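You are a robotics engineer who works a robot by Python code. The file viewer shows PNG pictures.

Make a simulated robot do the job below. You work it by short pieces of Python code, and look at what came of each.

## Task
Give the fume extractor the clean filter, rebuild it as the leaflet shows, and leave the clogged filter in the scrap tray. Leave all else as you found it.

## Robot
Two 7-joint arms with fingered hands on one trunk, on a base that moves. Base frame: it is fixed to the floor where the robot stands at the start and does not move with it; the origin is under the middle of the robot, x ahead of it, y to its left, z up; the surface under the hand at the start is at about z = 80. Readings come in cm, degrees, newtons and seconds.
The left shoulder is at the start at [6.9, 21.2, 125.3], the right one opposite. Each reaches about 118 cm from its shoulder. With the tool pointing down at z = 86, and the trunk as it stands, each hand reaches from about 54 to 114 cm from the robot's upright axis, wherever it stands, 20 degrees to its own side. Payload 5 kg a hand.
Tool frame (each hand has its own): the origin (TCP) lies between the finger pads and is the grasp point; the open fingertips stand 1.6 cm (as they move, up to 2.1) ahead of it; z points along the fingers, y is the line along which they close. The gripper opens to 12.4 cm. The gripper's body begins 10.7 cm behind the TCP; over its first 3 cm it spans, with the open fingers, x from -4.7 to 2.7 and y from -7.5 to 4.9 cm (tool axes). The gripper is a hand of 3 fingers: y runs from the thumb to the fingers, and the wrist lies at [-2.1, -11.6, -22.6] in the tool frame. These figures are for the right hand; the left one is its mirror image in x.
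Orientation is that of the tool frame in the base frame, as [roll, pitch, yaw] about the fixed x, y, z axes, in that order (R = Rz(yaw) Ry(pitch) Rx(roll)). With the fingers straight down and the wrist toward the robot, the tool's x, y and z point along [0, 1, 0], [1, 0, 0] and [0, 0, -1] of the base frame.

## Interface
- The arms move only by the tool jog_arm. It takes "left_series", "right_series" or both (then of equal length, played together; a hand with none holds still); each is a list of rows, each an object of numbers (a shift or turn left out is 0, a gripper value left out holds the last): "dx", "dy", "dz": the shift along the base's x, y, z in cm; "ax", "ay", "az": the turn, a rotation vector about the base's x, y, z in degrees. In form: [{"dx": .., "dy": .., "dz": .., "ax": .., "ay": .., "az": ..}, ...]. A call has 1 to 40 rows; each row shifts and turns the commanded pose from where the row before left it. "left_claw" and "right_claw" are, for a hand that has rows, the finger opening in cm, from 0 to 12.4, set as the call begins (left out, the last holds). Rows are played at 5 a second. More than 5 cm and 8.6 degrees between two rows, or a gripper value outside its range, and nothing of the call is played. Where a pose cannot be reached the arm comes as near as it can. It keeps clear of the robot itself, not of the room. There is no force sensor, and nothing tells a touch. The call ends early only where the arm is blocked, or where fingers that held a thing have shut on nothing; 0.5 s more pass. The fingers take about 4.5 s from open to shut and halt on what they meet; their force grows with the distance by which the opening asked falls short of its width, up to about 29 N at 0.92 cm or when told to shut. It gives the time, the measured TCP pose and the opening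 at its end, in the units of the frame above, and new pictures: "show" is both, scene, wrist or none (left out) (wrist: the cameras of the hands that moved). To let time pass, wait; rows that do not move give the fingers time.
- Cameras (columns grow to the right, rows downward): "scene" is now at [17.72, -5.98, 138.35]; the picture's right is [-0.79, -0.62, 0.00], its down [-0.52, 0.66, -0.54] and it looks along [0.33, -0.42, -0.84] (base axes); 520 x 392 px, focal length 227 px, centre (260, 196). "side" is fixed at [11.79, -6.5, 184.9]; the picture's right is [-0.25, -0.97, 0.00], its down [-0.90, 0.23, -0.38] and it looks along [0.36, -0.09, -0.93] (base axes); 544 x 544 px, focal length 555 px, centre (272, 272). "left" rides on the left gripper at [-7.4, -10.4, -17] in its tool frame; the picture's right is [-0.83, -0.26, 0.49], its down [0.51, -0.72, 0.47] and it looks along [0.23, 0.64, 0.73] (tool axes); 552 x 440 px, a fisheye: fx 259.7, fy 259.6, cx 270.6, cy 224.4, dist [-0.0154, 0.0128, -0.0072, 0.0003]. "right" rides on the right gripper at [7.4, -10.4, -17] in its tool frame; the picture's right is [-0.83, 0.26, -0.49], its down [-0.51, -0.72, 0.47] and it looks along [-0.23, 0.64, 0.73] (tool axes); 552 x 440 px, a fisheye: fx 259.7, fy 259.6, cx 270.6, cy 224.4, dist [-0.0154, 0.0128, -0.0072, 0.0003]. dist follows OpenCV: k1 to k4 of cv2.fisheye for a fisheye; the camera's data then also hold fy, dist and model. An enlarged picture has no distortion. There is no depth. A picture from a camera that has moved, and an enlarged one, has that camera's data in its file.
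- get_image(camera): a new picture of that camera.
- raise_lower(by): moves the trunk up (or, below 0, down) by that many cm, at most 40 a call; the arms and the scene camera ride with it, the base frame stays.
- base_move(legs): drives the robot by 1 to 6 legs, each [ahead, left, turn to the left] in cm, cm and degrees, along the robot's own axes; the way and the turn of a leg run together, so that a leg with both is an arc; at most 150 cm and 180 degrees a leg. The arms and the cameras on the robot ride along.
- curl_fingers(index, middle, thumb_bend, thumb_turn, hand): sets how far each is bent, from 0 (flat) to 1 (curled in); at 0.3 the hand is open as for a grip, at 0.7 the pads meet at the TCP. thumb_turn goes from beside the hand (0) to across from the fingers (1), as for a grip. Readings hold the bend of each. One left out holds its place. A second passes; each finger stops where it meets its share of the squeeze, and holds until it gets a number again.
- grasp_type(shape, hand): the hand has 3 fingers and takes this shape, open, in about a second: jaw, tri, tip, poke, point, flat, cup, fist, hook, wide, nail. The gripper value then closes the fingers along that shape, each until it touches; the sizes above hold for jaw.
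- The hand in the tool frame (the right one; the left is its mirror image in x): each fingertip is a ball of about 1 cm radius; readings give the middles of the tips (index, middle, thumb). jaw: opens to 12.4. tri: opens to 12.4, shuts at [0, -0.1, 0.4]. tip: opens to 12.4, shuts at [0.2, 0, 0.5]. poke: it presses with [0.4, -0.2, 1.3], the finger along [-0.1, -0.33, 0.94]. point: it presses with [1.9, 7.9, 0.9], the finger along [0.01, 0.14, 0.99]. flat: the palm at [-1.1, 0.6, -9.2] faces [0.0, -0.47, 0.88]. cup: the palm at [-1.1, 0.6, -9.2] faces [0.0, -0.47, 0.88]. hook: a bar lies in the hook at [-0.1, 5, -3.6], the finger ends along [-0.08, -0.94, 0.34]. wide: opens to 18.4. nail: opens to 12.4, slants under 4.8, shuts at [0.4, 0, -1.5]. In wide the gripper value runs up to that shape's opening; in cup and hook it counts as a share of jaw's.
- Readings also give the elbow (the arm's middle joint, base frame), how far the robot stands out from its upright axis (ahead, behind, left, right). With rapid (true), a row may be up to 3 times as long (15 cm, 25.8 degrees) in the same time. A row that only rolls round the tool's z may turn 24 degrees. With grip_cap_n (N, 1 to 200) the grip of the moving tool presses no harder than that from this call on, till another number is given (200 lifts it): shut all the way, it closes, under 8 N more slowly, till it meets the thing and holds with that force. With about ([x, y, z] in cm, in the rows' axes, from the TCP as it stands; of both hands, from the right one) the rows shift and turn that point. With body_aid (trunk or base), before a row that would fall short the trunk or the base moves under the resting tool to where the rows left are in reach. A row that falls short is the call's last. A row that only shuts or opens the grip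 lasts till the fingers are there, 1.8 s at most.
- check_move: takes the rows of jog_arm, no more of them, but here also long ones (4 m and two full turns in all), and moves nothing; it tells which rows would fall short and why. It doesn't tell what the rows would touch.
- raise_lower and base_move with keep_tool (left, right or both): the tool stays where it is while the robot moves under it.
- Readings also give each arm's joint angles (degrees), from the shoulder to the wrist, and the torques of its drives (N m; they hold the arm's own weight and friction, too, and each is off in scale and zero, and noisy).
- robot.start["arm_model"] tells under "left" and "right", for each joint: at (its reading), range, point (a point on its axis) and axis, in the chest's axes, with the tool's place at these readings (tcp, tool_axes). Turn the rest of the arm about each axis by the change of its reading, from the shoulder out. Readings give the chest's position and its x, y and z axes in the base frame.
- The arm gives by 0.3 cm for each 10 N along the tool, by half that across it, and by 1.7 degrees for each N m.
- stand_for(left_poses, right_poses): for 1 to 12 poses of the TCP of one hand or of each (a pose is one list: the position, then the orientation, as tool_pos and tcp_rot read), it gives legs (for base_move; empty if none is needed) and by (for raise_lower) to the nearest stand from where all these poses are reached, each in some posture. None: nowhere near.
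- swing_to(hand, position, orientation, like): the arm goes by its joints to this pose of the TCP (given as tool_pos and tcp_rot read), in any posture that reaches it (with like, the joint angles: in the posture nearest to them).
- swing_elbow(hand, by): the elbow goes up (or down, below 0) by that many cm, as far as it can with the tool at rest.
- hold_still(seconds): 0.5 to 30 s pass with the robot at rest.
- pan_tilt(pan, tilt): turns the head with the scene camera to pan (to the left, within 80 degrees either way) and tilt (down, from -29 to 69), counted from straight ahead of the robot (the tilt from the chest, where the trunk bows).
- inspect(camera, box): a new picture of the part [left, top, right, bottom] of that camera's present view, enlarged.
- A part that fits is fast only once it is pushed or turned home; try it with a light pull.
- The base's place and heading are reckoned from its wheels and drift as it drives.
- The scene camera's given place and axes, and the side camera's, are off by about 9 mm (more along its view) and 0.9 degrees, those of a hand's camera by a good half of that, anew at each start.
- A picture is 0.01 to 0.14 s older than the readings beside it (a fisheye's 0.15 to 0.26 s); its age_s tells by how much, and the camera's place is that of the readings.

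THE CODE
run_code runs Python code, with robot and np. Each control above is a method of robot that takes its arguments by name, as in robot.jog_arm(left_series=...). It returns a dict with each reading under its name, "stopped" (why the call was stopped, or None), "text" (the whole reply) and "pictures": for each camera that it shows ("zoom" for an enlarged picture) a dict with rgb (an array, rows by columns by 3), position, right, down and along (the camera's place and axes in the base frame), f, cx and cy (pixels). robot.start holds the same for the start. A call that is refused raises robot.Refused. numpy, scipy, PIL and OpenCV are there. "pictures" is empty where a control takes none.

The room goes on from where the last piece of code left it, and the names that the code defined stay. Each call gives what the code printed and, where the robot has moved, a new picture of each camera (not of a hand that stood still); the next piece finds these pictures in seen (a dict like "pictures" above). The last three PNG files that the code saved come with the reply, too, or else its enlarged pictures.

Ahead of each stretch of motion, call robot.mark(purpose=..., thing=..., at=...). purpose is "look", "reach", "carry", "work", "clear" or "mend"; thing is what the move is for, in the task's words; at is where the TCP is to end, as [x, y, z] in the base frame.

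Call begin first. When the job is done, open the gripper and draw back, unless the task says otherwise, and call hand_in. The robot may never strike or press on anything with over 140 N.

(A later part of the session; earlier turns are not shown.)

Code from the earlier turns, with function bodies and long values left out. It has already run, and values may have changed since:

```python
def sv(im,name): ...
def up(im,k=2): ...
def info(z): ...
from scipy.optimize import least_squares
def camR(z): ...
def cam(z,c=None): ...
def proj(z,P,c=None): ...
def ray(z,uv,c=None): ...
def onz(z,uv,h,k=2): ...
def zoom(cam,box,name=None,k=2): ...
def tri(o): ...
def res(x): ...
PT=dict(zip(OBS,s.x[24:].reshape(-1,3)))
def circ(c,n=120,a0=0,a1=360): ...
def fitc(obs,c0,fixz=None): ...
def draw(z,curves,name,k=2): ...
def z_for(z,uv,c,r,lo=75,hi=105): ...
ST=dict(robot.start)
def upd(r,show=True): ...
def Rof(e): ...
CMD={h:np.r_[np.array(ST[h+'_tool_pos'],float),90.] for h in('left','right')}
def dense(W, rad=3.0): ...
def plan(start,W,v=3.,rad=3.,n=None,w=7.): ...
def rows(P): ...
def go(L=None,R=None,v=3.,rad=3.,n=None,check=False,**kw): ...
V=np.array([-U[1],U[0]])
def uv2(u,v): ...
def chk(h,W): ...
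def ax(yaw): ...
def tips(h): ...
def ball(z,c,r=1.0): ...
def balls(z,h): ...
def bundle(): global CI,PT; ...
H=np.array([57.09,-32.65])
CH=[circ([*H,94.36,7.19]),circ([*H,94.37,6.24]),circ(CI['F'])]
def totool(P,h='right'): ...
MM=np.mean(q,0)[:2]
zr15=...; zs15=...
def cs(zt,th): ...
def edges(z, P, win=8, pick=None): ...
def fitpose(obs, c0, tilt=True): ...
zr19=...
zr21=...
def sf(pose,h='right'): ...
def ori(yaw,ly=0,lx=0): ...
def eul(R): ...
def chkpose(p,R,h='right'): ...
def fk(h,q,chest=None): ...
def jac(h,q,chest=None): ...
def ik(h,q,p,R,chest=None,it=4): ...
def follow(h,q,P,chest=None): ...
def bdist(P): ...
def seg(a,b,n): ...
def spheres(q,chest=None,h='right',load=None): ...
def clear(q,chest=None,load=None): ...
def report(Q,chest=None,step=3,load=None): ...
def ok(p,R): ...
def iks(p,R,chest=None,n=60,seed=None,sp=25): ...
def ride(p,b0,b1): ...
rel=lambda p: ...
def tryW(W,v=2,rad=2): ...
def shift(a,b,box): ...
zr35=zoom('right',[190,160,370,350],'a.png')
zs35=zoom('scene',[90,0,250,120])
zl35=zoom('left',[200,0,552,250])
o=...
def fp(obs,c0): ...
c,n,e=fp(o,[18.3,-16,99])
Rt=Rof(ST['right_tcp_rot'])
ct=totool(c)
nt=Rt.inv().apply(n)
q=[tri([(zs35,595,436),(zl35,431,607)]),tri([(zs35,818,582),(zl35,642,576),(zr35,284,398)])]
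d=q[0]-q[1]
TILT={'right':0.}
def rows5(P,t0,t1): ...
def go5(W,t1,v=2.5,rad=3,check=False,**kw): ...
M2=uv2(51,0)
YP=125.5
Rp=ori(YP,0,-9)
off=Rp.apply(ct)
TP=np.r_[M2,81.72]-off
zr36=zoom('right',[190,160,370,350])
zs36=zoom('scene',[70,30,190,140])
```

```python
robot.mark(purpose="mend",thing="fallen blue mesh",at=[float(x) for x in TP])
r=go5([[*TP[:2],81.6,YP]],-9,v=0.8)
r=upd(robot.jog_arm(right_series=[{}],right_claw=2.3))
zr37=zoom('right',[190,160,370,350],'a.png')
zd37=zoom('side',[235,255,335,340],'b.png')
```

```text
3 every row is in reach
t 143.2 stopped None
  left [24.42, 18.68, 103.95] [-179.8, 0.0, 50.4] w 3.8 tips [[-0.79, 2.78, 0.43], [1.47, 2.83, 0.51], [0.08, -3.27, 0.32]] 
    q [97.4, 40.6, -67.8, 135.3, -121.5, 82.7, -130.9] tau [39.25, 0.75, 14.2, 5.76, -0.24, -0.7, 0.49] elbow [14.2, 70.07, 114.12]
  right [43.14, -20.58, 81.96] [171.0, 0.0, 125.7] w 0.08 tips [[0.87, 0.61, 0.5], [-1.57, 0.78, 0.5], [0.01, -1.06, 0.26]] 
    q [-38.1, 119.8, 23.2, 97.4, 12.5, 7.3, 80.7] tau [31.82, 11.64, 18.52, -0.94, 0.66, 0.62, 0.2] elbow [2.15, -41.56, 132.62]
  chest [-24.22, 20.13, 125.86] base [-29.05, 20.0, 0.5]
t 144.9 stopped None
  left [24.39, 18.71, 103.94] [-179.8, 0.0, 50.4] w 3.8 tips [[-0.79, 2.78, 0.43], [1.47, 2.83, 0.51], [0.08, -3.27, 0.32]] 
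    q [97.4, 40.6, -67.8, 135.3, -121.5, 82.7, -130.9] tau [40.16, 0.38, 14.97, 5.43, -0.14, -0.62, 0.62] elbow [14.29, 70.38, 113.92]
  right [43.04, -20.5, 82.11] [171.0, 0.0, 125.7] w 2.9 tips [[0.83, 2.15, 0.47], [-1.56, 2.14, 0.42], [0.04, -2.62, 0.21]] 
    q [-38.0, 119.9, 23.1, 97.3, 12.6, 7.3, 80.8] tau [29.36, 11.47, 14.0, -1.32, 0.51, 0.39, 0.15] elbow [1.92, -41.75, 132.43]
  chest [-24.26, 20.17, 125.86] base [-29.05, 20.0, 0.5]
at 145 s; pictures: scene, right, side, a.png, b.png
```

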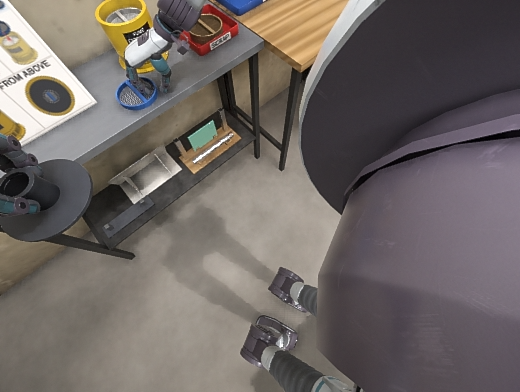

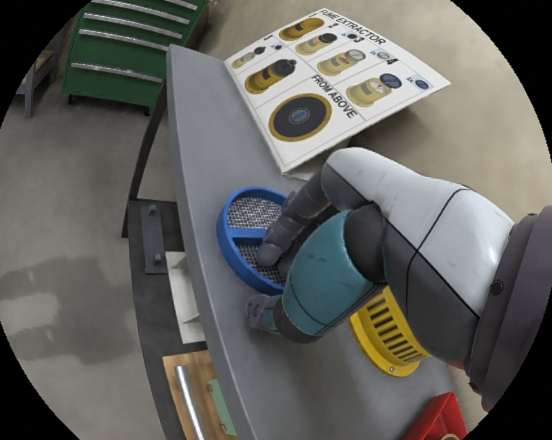

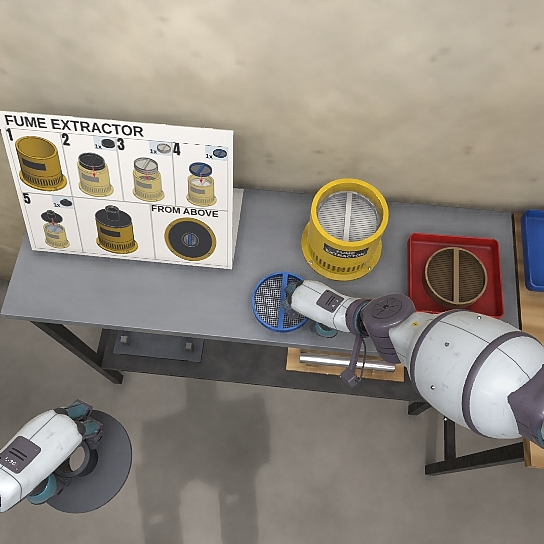

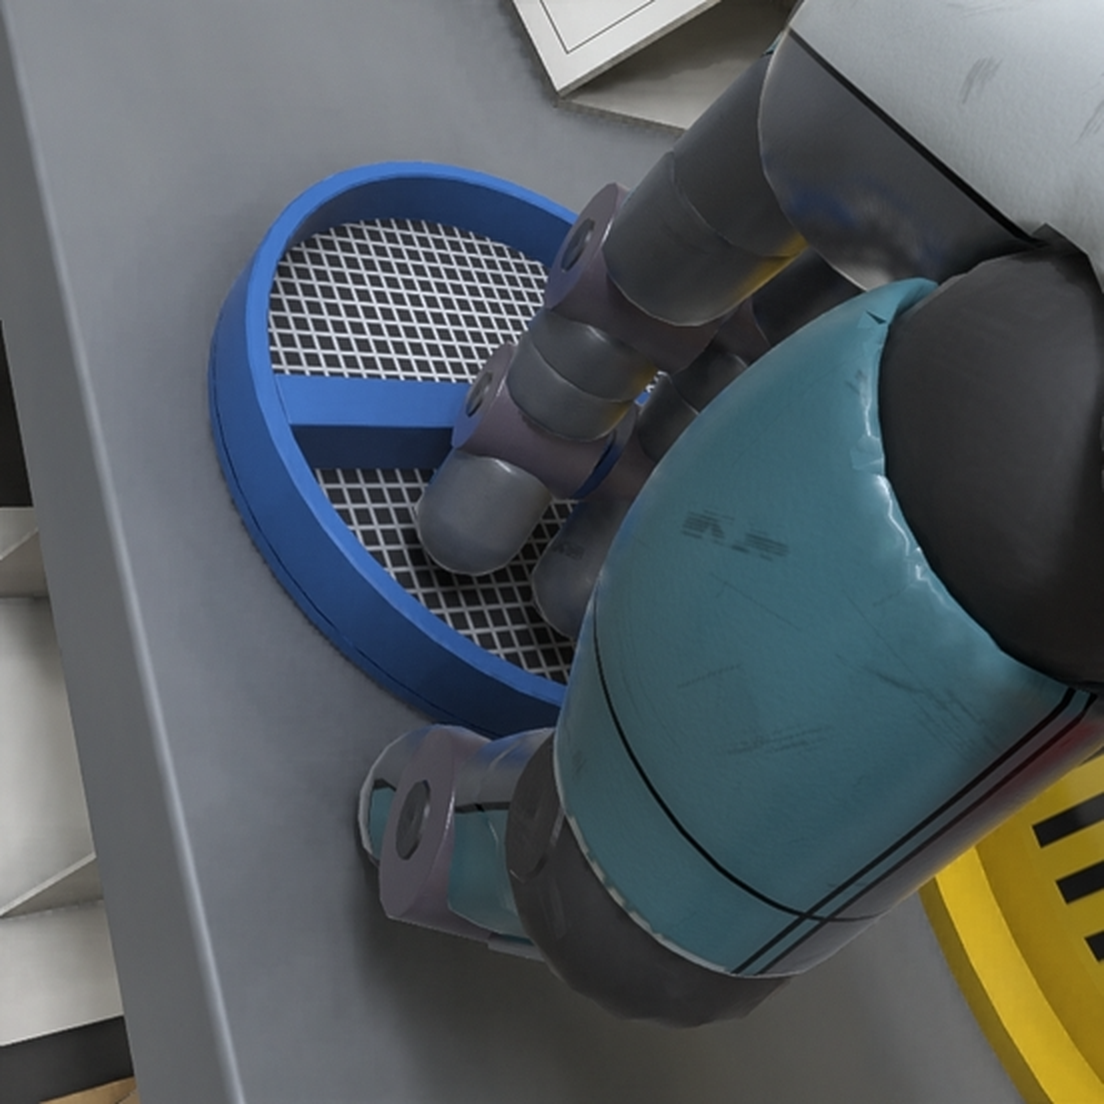

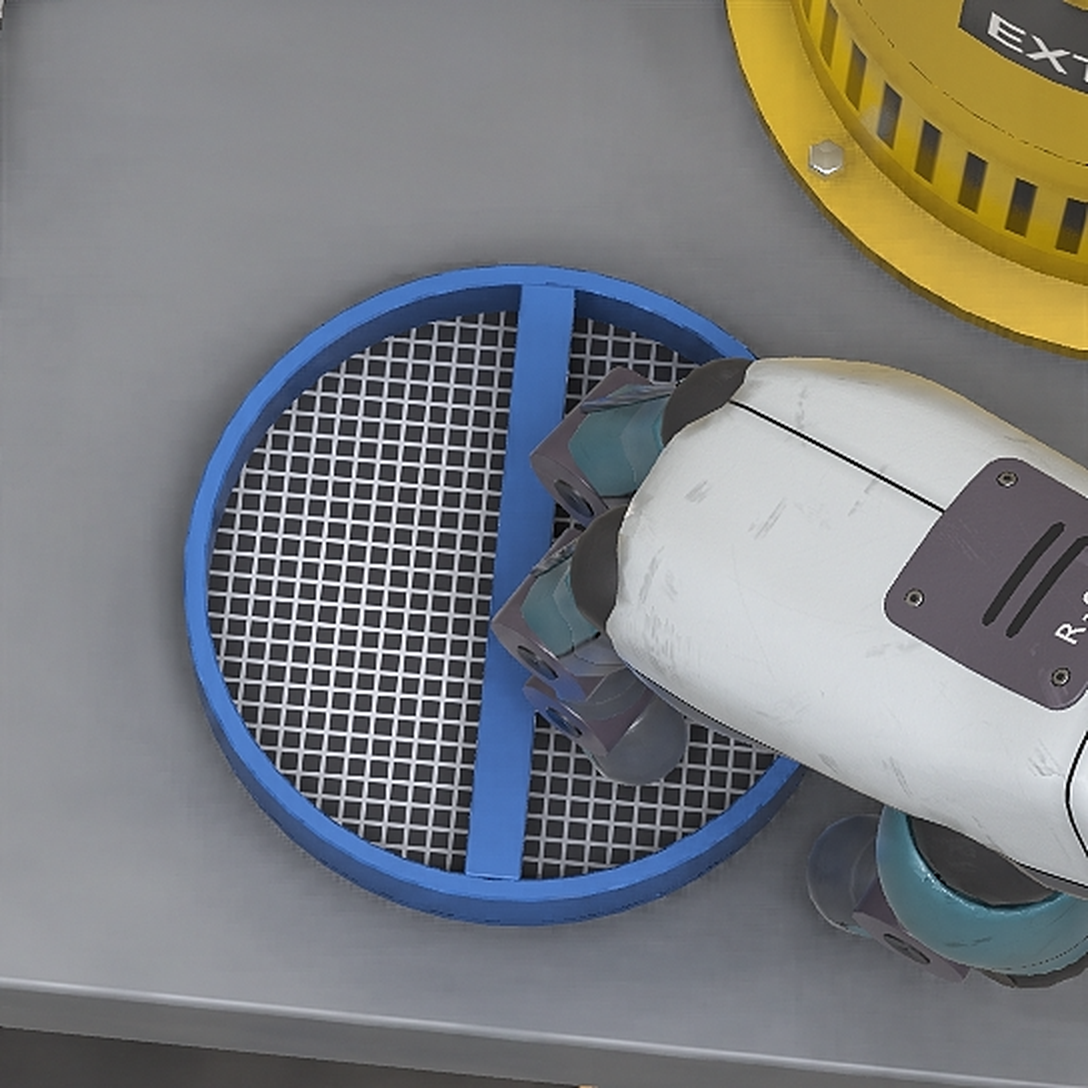

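```python
q=[onz(zd37,uv,81.75) for uv in [(521,285),(575,289),(466,874),(520,879)]]; d=(q[0]+q[1]-q[2]-q[3]); BD2=np.degrees(np.arctan2(d[1],d[0])); M3=np.mean(q,0)[:2]; print(BD2,M3)
robot.mark(purpose="mend",thing="blue mesh",at=[*M3,81.9])
r=go5([[*TP[:2],86.5,YP],[*M3,86.5,BD2+180]],0,v=2,rad=2)
if r is not None and not r['stopped']:
    upd(robot.pan_tilt(pan=-38,tilt=48),False)
    zd38=zoom('side',[235,255,335,340],'b.png')
    qq=np.array(ST['right_joint angles'])
    for t in np.linspace(0,1,11):
        chx=(np.array(ST['chest position'])+t*np.array([26,-18,0]),np.array(ST['chest axes']).T); qq=ik('right',qq,CMD['right'][:3],ori(CMD['right'][3]),chx)
        if round(t*10)%5==0: print(qq.round(0),fk('right',qq,chx)[2][3].round(0),clear(qq,chx))
```

```text
-19.503568676360324 [ 47.38728382 -17.48587811]
10 every row is in reach
t 147.4 stopped None
  left [24.41, 18.68, 103.94] [-179.8, 0.0, 50.4] w 3.79 tips [[-0.79, 2.78, 0.43], [1.47, 2.83, 0.51], [0.03, -3.18, 0.26]] 
    q [96.9, 40.7, -68.1, 135.2, -121.9, 82.4, -131.0] tau [39.98, 0.34, 14.94, 5.75, -0.23, -0.77, 0.45] elbow [14.02, 69.82, 114.25]
  right [47.02, -17.46, 86.68] [179.8, -0.2, 160.6] w 2.3 tips [[0.83, 2.15, 0.47], [-1.56, 2.14, 0.42], [-0.06, -2.34, 0.41]] 
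    q [-38.1, 138.2, 18.1, 80.2, 4.2, 40.2, 77.1] tau [43.63, 8.97, 14.7, -5.37, 1.07, 0.56, 0.25] elbow [11.91, -32.01, 138.42]
  chest [-24.33, 20.17, 126.2] base [-29.05, 20.0, 0.5]
[-38. 139.  18.  80.   4.  40.  77.] [ 12. -32. 138.] {'upper': 46.2, 'fore': 9.7, 'hand': 2.8, 'fing': 3.5, 'cam': 14.9}
[-28. 136.  13. 107.   2.  21.  79.] [ 21. -43. 143.] {'upper': 34.4, 'fore': 9.7, 'hand': 2.8, 'fing': 3.5, 'cam': 14.9}
[-24. 135.  12. 129.   3.   1.  79.] [ 33. -52. 145.] {'upper': 20.2, 'fore': 9.7, 'hand': 2.8, 'fing': 3.5, 'cam': 14.9}
at 149 s; pictures: scene, right, side, b.png
```

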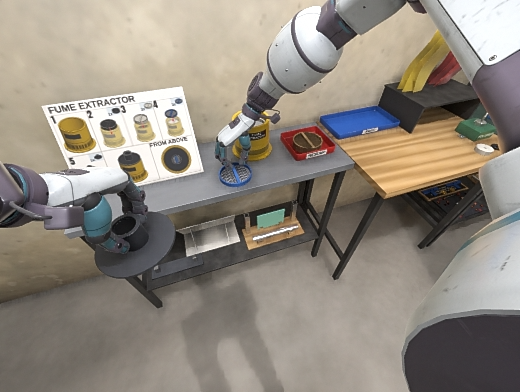

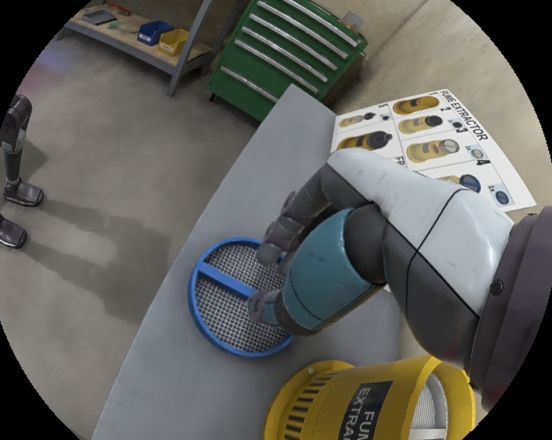

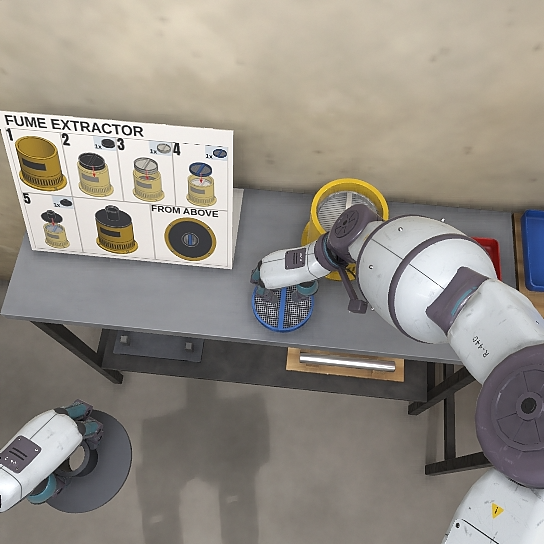

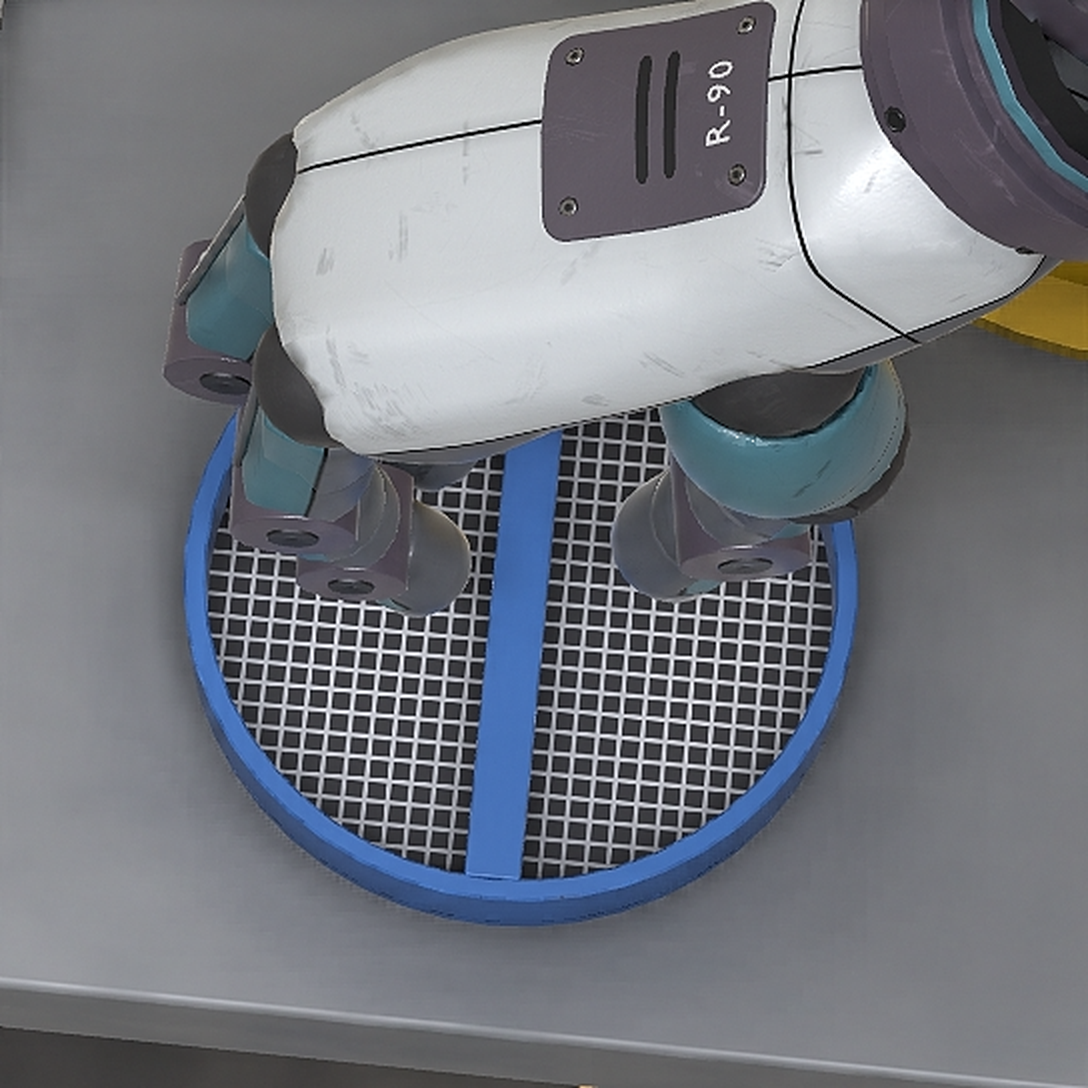

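```python
r=upd(robot.base_move(legs=[[26.5,-18.5,-0.4]],keep_tool='right')); print(r['text'][:120])
zr39=zoom('right',[150,190,350,390]); draw(zr39,[circ([*M3,81.75,6.12]),balls(zr39,'right'),circ([*H,80.75,8.4])],'a.png')
zs39=zoom('scene',[195,150,310,290]); draw(zs39,CH[:2]+[circ([*M3,81.75,6.12]),balls(zs39,'right')],'b.png')
zl39=zoom('left',[305,60,465,275]); draw(zl39,CH[:2]+[circ([*M3,81.75,6.12]),balls(zl39,'right')],'c.png')
```

```text
t 155.9 stopped None
  left [50.51, -0.29, 104.07] [-179.8, 0.1, 49.9] w 3.76 tips [[-0.8, 2.84, 0.56], [1.47, 2.83, 0.51], [0.09, -3.18, 0.37]] 
    q [96.9, 40.7, -68.0, 135.2, -121.8, 82.4, -131.0] tau [39.77, 1.64, 14.6, 6.52, -0.23, -0.89, 0.37] elbow [40.27, 51.22, 114.34]
  right [46.58, -17.58, 86.74] [179.8, 0.0, 160.4] w 2.3 tips [[0.83, 2.15, 0.47], [-1.56, 2.14, 0.42], [-0.06, -2.34, 0.41]] 
    q [-24.6, 135.5, 12.0, 130.3, 4.6, 0.3, 77.2] tau [30.78, 11.08, 13.78, 0.71, 0.54, 0.54, 0.21] elbow [32.6, -52.41, 144.78]
  chest [1.75, 1.62, 126.22] base [-3.1, 1.5, -0.4]
time: 155.9
left_tool_pos: [50.51, -0.29, 104.07]
left_tcp_rot: [-179.8, 0.1, 49.9]
left_width: 3.76
left_shape: jaw
lef
at 156 s; pictures: scene, right, left, side, a.png, b.png, c.png
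```

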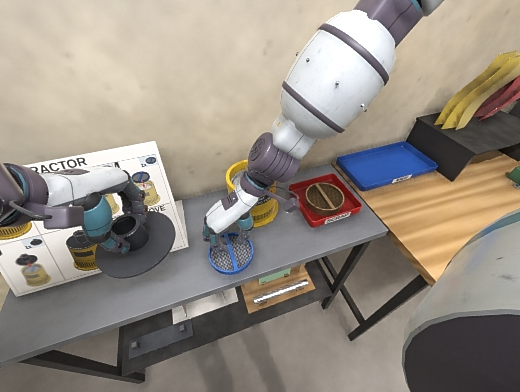

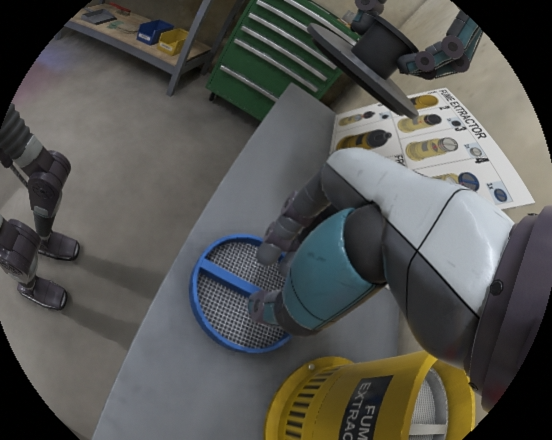

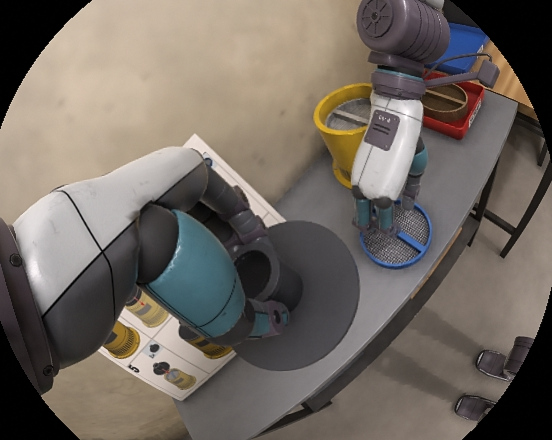

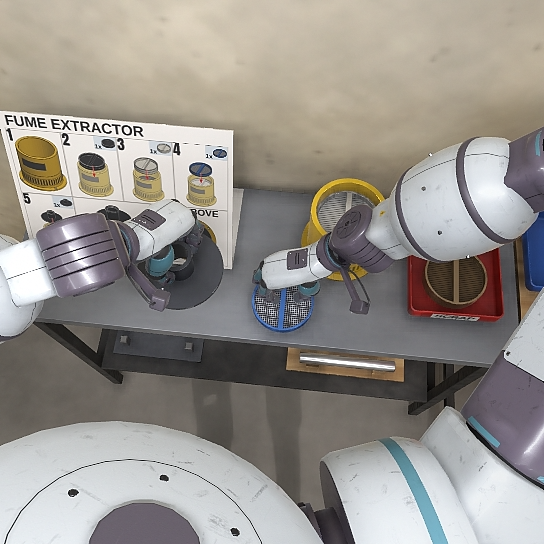

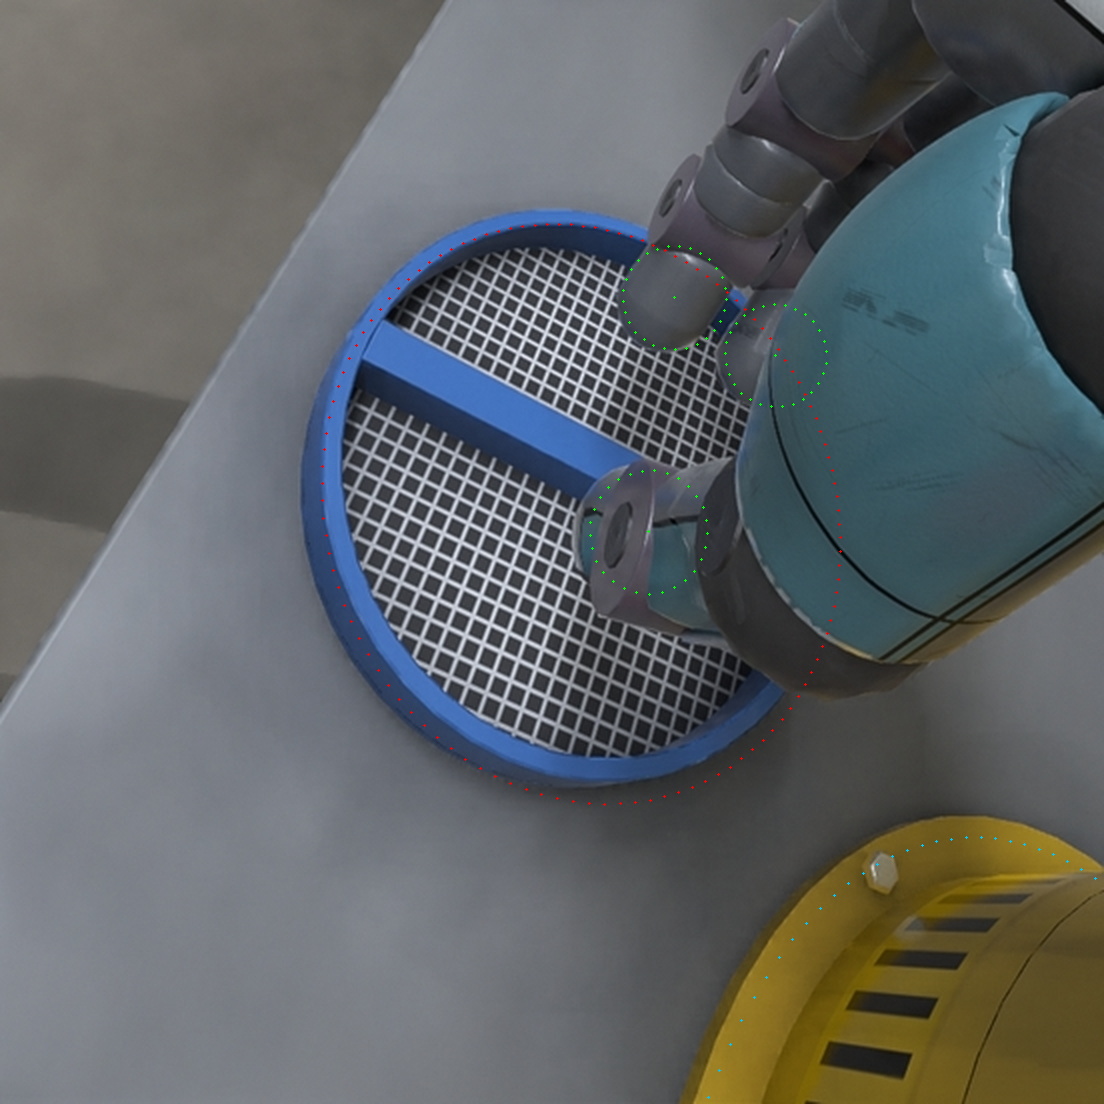

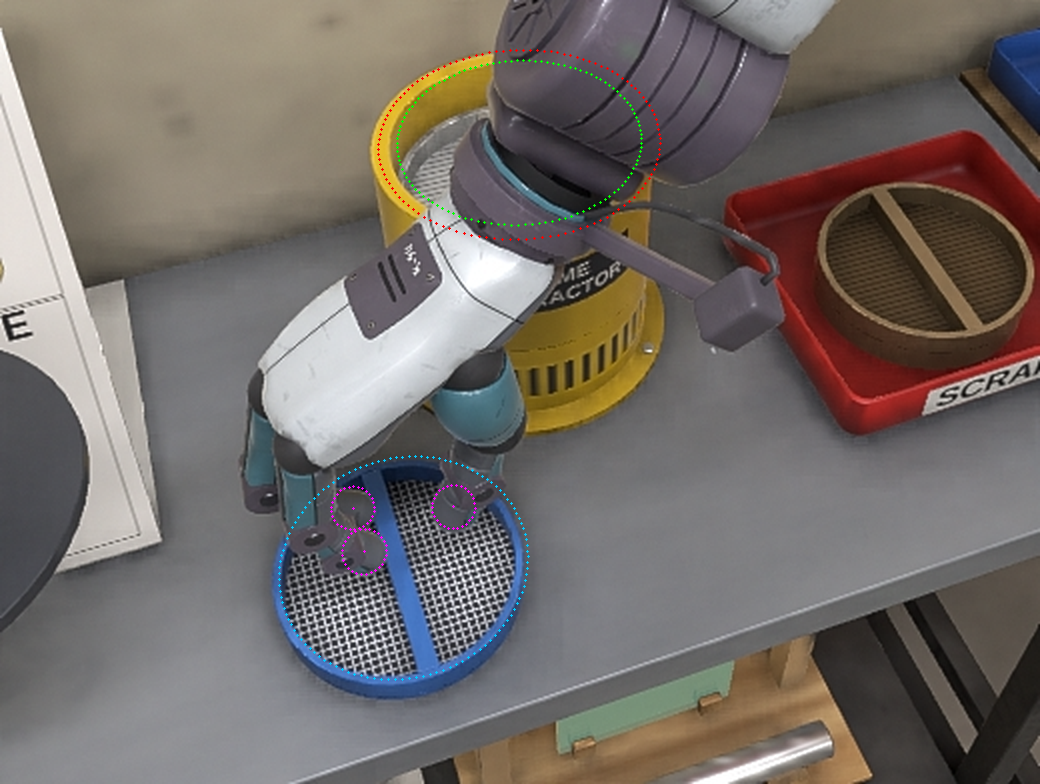

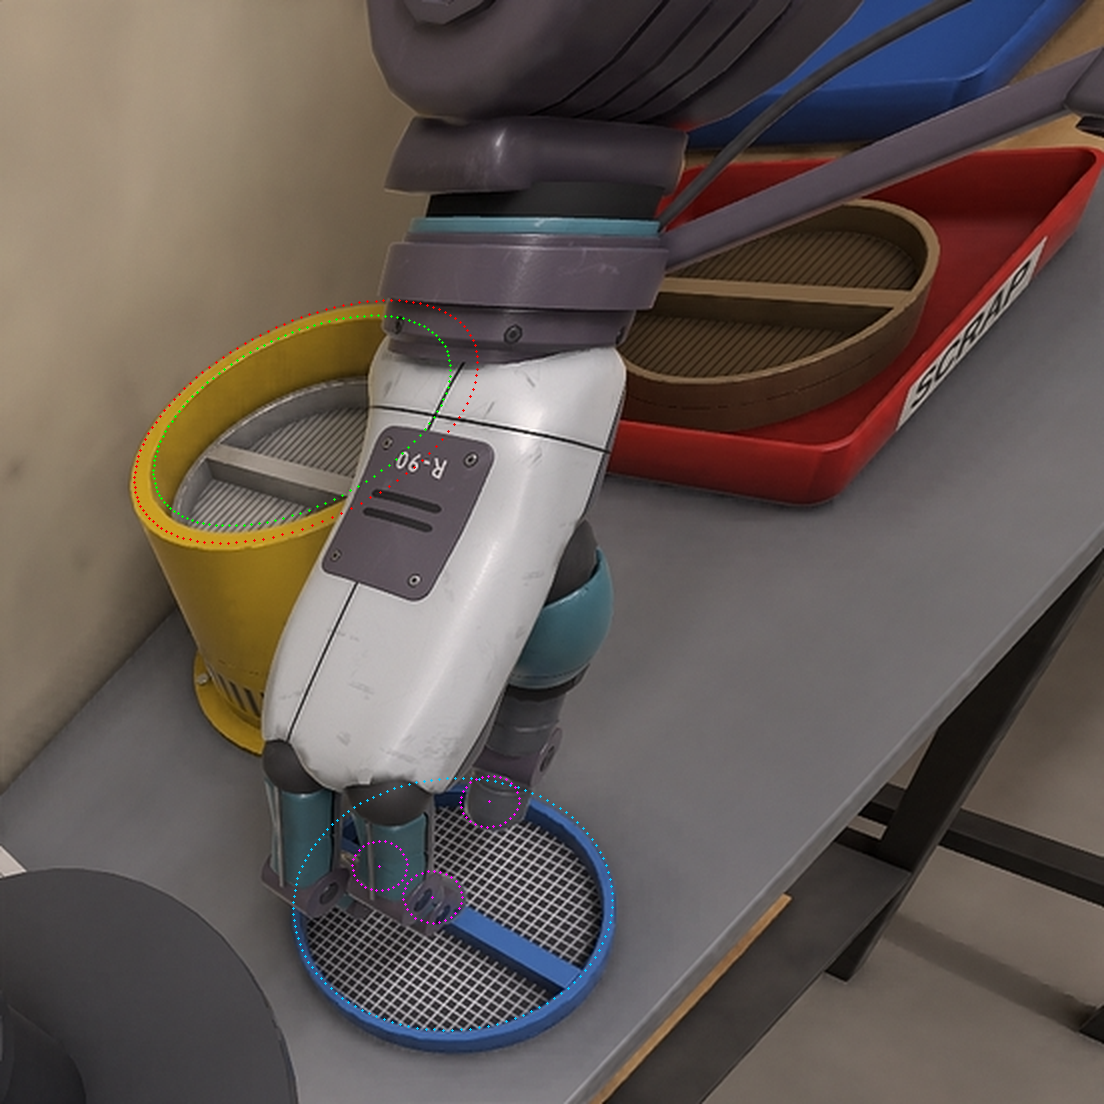

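```python
o=[(zr39,[(322,460),(550,209),(600,780),(386,283),(445,718)],6.12,0),(zr39,[(386,320),(362,357),(605,758),(550,224)],5.73,0)]
c,t,e=fitpose(o,[*M3,81.75],False); print('mesh by right',c,e,'tool',totool(c).round(2)); Mr=c
print('fixed z',fitc([(zr39,[(322,460),(550,209),(600,780),(386,283),(445,718)])],[*M3,81.75,6.1],81.75))
print('mesh scene',fitc([(zs39,[(274,582),(400,682),(525,560)])],[*M3,81.75,6.1],81.75),'left',fitc([(zl39,[(294,915),(455,1037),(614,915)])],[*M3,81.75,6.1],81.75))
print('bolt A by right',onz(zr39,(881,872),80.78)-PT['A'],' before',onz(zr15,(896,744),80.78)-PT['A'])
print('bolt B by scene',onz(zs39,(649,348),80.81)-PT['B'],' before',onz(zs15,(778,240),80.81)-PT['B'])
print('L1 by scene',onz(zs39,(161,541),80.35)-PT['L1'],' before',onz(zs15,(73,524),80.35)-PT['L1'])
# reference: the earlier hover over the mesh that led to a good grip
o=[(zr19,[(294,455),(550,190),(600,822)],6.12,0),(zr19,[(368,308),(341,348),(605,798),(550,206)],5.73,0)]
c,t,e=fitpose(o,[*MM,81.75],False); print('ref',Rof([180,0,160]).inv().apply(c-np.array([41.4,-32.15,84.42])).round(2))
q=[onz(zr39,uv,81.75) for uv in [(386,320),(645,462),(362,357),(595,479)]]; print([np.degrees(np.arctan2(*(b-a)[1::-1])) for a,b in (q[:2],q[2:])])
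```

```text
mesh by right [ 47.35 -17.1   81.77] 0.022 tool [-0.56  0.69  4.97]
fixed z (array([ 47.34, -17.08,  81.75,   6.12]), np.float64(0.011))
mesh scene (array([ 47.41, -17.28,  81.75,   6.17]), np.float64(0.0)) left (array([ 47.23, -17.21,  81.75,   6.11]), np.float64(0.0))
bolt A by right [ 0.0065916   0.43433691 -0.00270561]  before [ 0.00289281  0.06459168 -0.00270561]
bolt B by scene [0.0180402  0.32898434 0.00374493]  before [-4.67893641e-03 -3.94230040e-05  3.74493304e-03]
L1 by scene [-0.10857618  0.43961574 -0.00336343]  before [-0.07283744  0.04592473 -0.00336343]
ref [-0.02 -0.34  2.95]
[np.float64(-20.0319291086638), np.float64(-19.385295341244117)]
at 156 s; pictures: none, as the robot has not moved
```

```python
DR=np.array([0.0,0.37]); H2=H+DR
CMD['right']=np.array([46.58,-17.58,86.74,160.4]); CMD['left']=np.array([50.51,-0.29,104.07,49.9])
G3=np.array([47.38,-16.92])
robot.mark(purpose="mend",thing="blue mesh",at=[*G3,82.0])
r=go(R=[[*G3,85,160.4],[*G3,81.97,160.4]],v=1.3,rad=1)
r=upd(robot.jog_arm(right_series=[{}],right_claw=0.0,grip_cap_n=15))
zr40=zoom('right',[150,190,350,390]); sv(up((zr21['rgb']*0.5+zr40['rgb']*0.5).astype(np.uint8)),'a.png'); sv(up(zr40['rgb']),'b.png')
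HR6=H2+np.array([0.2,0.05])
W=[[*G3,99.2,160.3],[*HR6,99.2,160.1],[*HR6,97.1,160.1]]
print(tryW(W,2.6,[3.5,2]))
```

```text
t 157.5 stopped None
  left [50.49, -0.33, 104.07] [-179.9, 0.1, 49.9] w 3.76 tips [[-0.8, 2.84, 0.56], [1.47, 2.83, 0.51], [0.09, -3.18, 0.37]] 
    q [96.9, 40.7, -68.1, 135.2, -121.8, 82.4, -131.0] tau [40.05, 0.67, 15.13, 6.18, -0.1, -0.77, 0.36] elbow [40.27, 51.22, 114.34]
  right [47.26, -17.05, 81.99] [179.9, 0.0, 160.4] w 2.3 tips [[0.83, 2.15, 0.47], [-1.56, 2.14, 0.42], [-0.06, -2.34, 0.41]] 
    q [-33.3, 135.0, 16.6, 126.8, 3.8, -2.1, 75.4] tau [30.7, 8.72, 13.56, 1.21, 0.5, 0.49, 0.16] elbow [34.64, -52.75, 140.14]
  chest [1.72, 1.58, 126.22] base [-3.1, 1.49, -0.4]
t 159.0 stopped None
  left [50.51, -0.33, 104.06] [-179.8, 0.1, 49.9] w 3.73 tips [[-0.87, 2.69, 0.51], [1.47, 2.83, 0.51], [-0.07, -3.11, 0.42]] 
    q [96.9, 40.7, -68.0, 135.2, -121.8, 82.4, -131.0] tau [40.45, 0.17, 13.5, 5.88, -0.12, -0.71, 0.37] elbow [40.27, 51.22, 114.34]
  right [47.31, -17.02, 81.97] [-179.9, 0.0, 160.4] w 0.35 tips [[0.89, 1.1, 0.47], [-1.5, 1.16, 0.55], [-0.03, -1.36, 0.45]] 
    q [-33.3, 135.0, 16.7, 126.8, 3.8, -2.1, 75.4] tau [29.78, 7.98, 12.51, 1.61, 0.42, 0.54, 0.15] elbow [34.65, -52.7, 139.93]
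  chest [1.75, 1.58, 126.22] base [-3.1, 1.49, -0.4]
every row is in reach
at 159 s; pictures: scene, right, side, a.png, b.png
```

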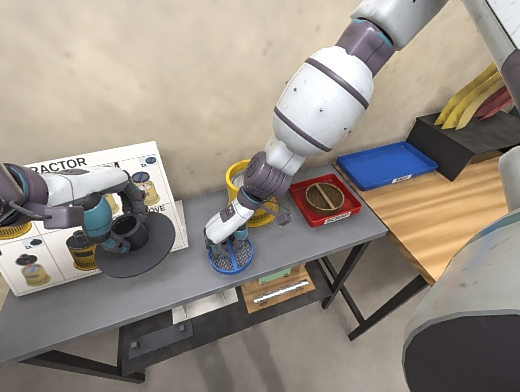

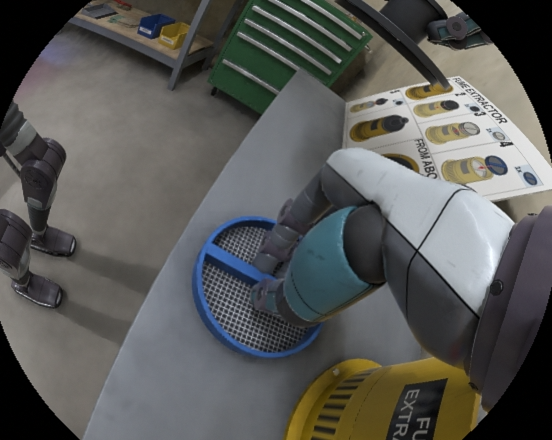

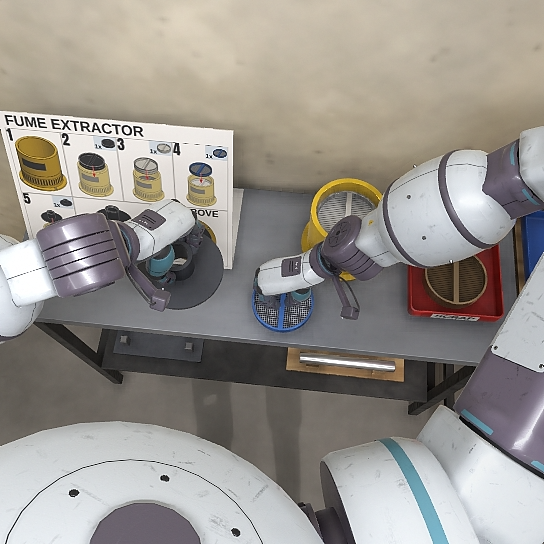

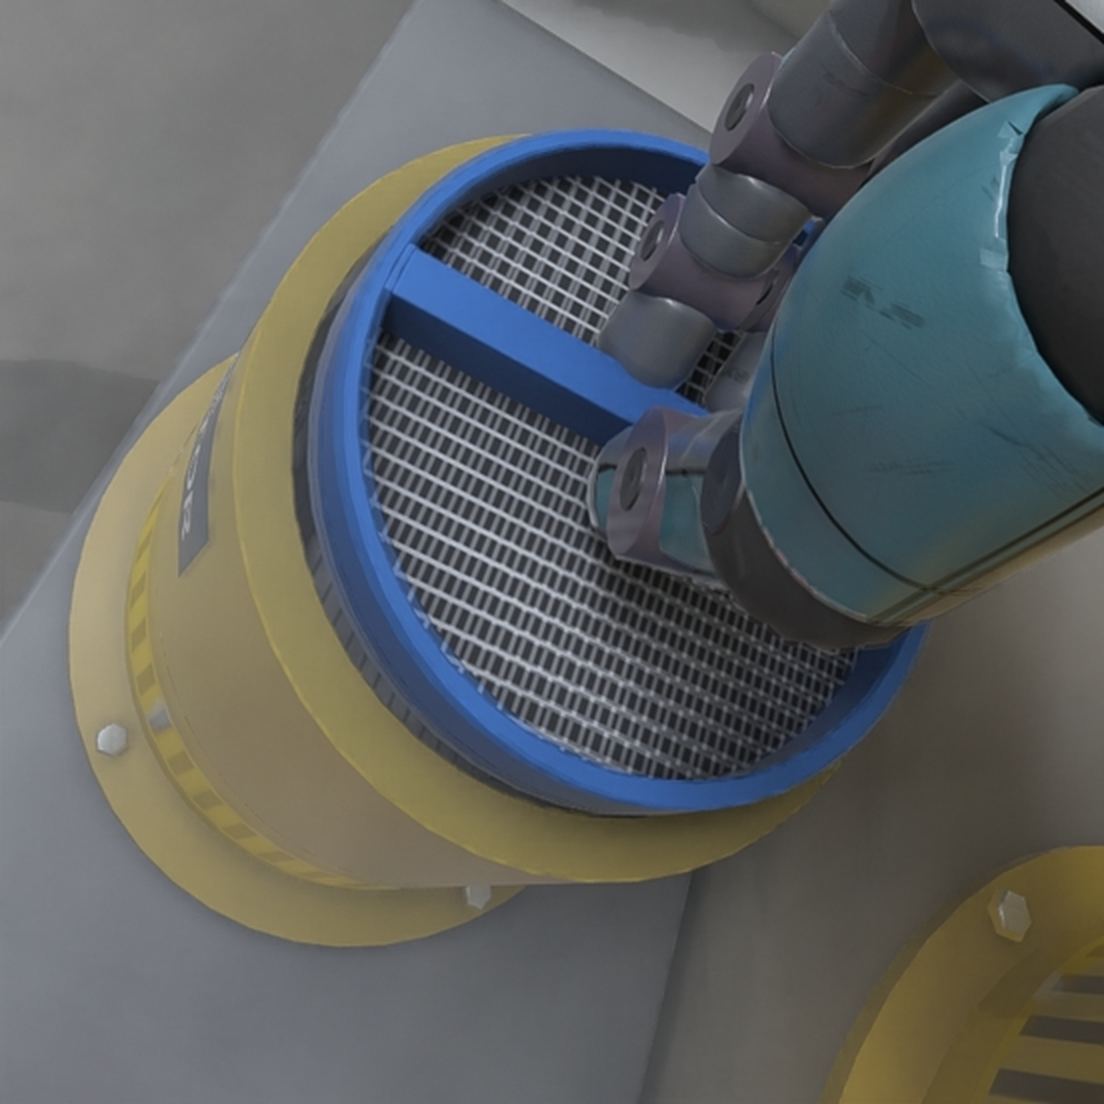

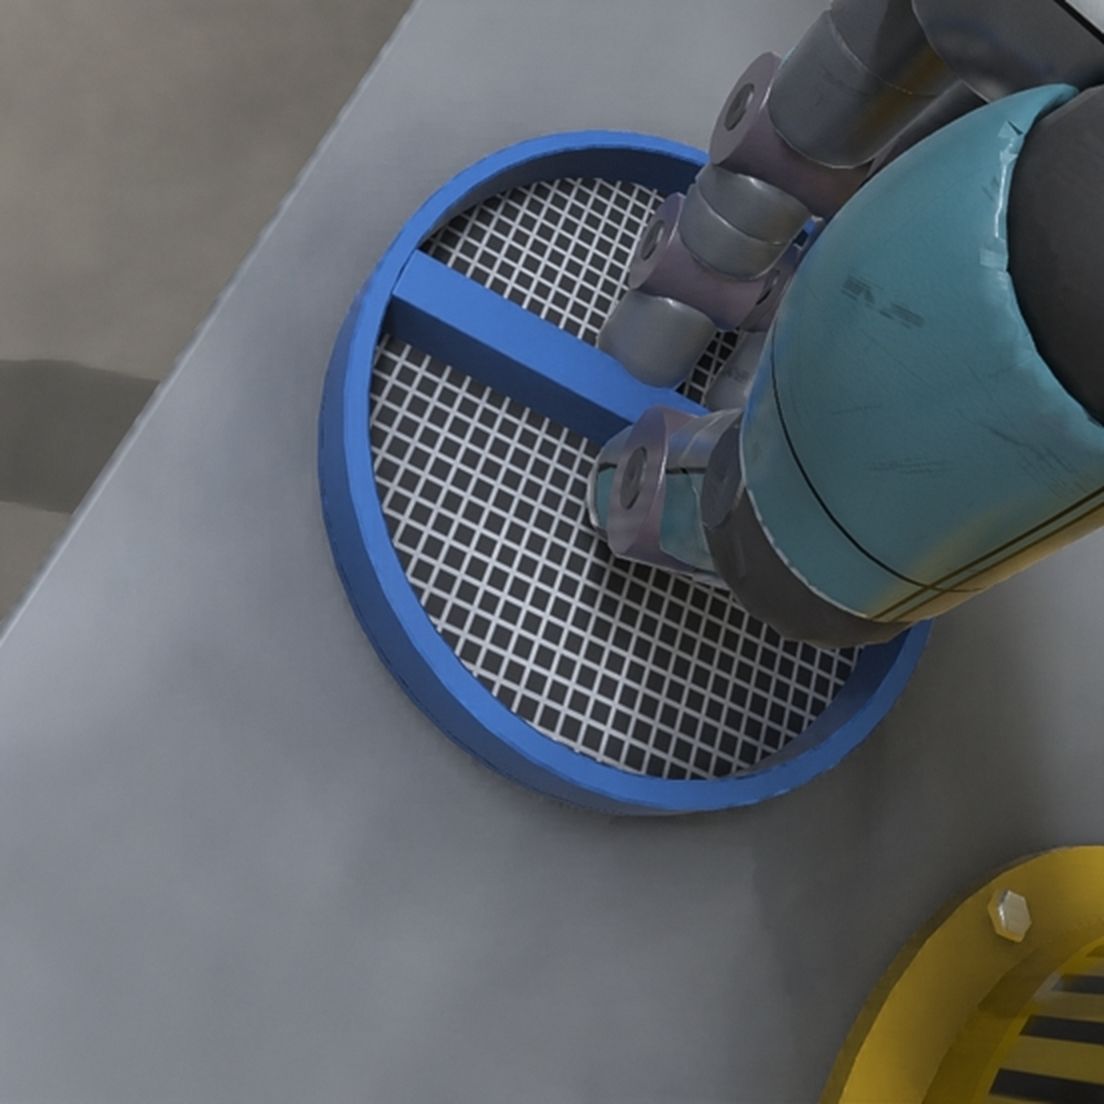

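```python
HR6=H2+np.array([0.15,0.12])
W=[[*(G3-1.5*V),99.2,160.3],[*HR6,99.2,160.1],[*HR6,97.1,160.1]]
robot.mark(purpose="carry",thing="blue mesh",at=[*HR6,93.6])
r=go(R=W,v=2.6,rad=[3.5,2])
upd(robot.hold_still(seconds=0.5),False)
def cs2(zt,th,Hc=None): 
    Hc=H2 if Hc is None else Hc
    return [circ([*Hc,94.36,7.19]),circ([*Hc,94.37,6.24]),circ([*Hc,zt,6.12]),circ([*Hc,zt-th,6.12])]
zd41=zoom('side',[305,165,395,255]); draw(zd41,cs2(96.9,1.7,H),'a.png')
zs41=zoom('scene',[216,145,284,205]); draw(zs41,cs2(96.9,1.7),'b.png')
zl41=zoom('left',[303,55,408,155]); draw(zl41,cs2(96.9,1.7),'c.png')
```

```text
t 163.2 stopped None
  left [50.53, -0.34, 104.06] [-179.8, 0.1, 49.9] w 3.73 tips [[-0.87, 2.69, 0.51], [1.47, 2.83, 0.51], [-0.07, -3.11, 0.42]] 
    q [96.9, 40.7, -68.0, 135.2, -121.8, 82.4, -131.0] tau [40.76, 1.19, 14.53, 5.72, -0.09, -0.67, 0.41] elbow [40.27, 51.22, 114.34]
  right [57.29, -32.22, 97.04] [179.9, -0.1, 160.4] w 0.28 tips [[0.89, 1.1, 0.47], [-1.5, 1.16, 0.55], [0.01, -1.41, 0.37]] 
    q [-9.2, 136.4, -0.1, 111.8, 4.9, 29.8, 77.9] tau [32.24, 17.84, 14.7, -4.19, 0.93, 0.56, 0.14] elbow [26.0, -52.91, 151.84]
  chest [1.78, 1.57, 126.22] base [-3.1, 1.49, -0.4]
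at 164 s; pictures: scene, right, side, a.png, b.png, c.png
```

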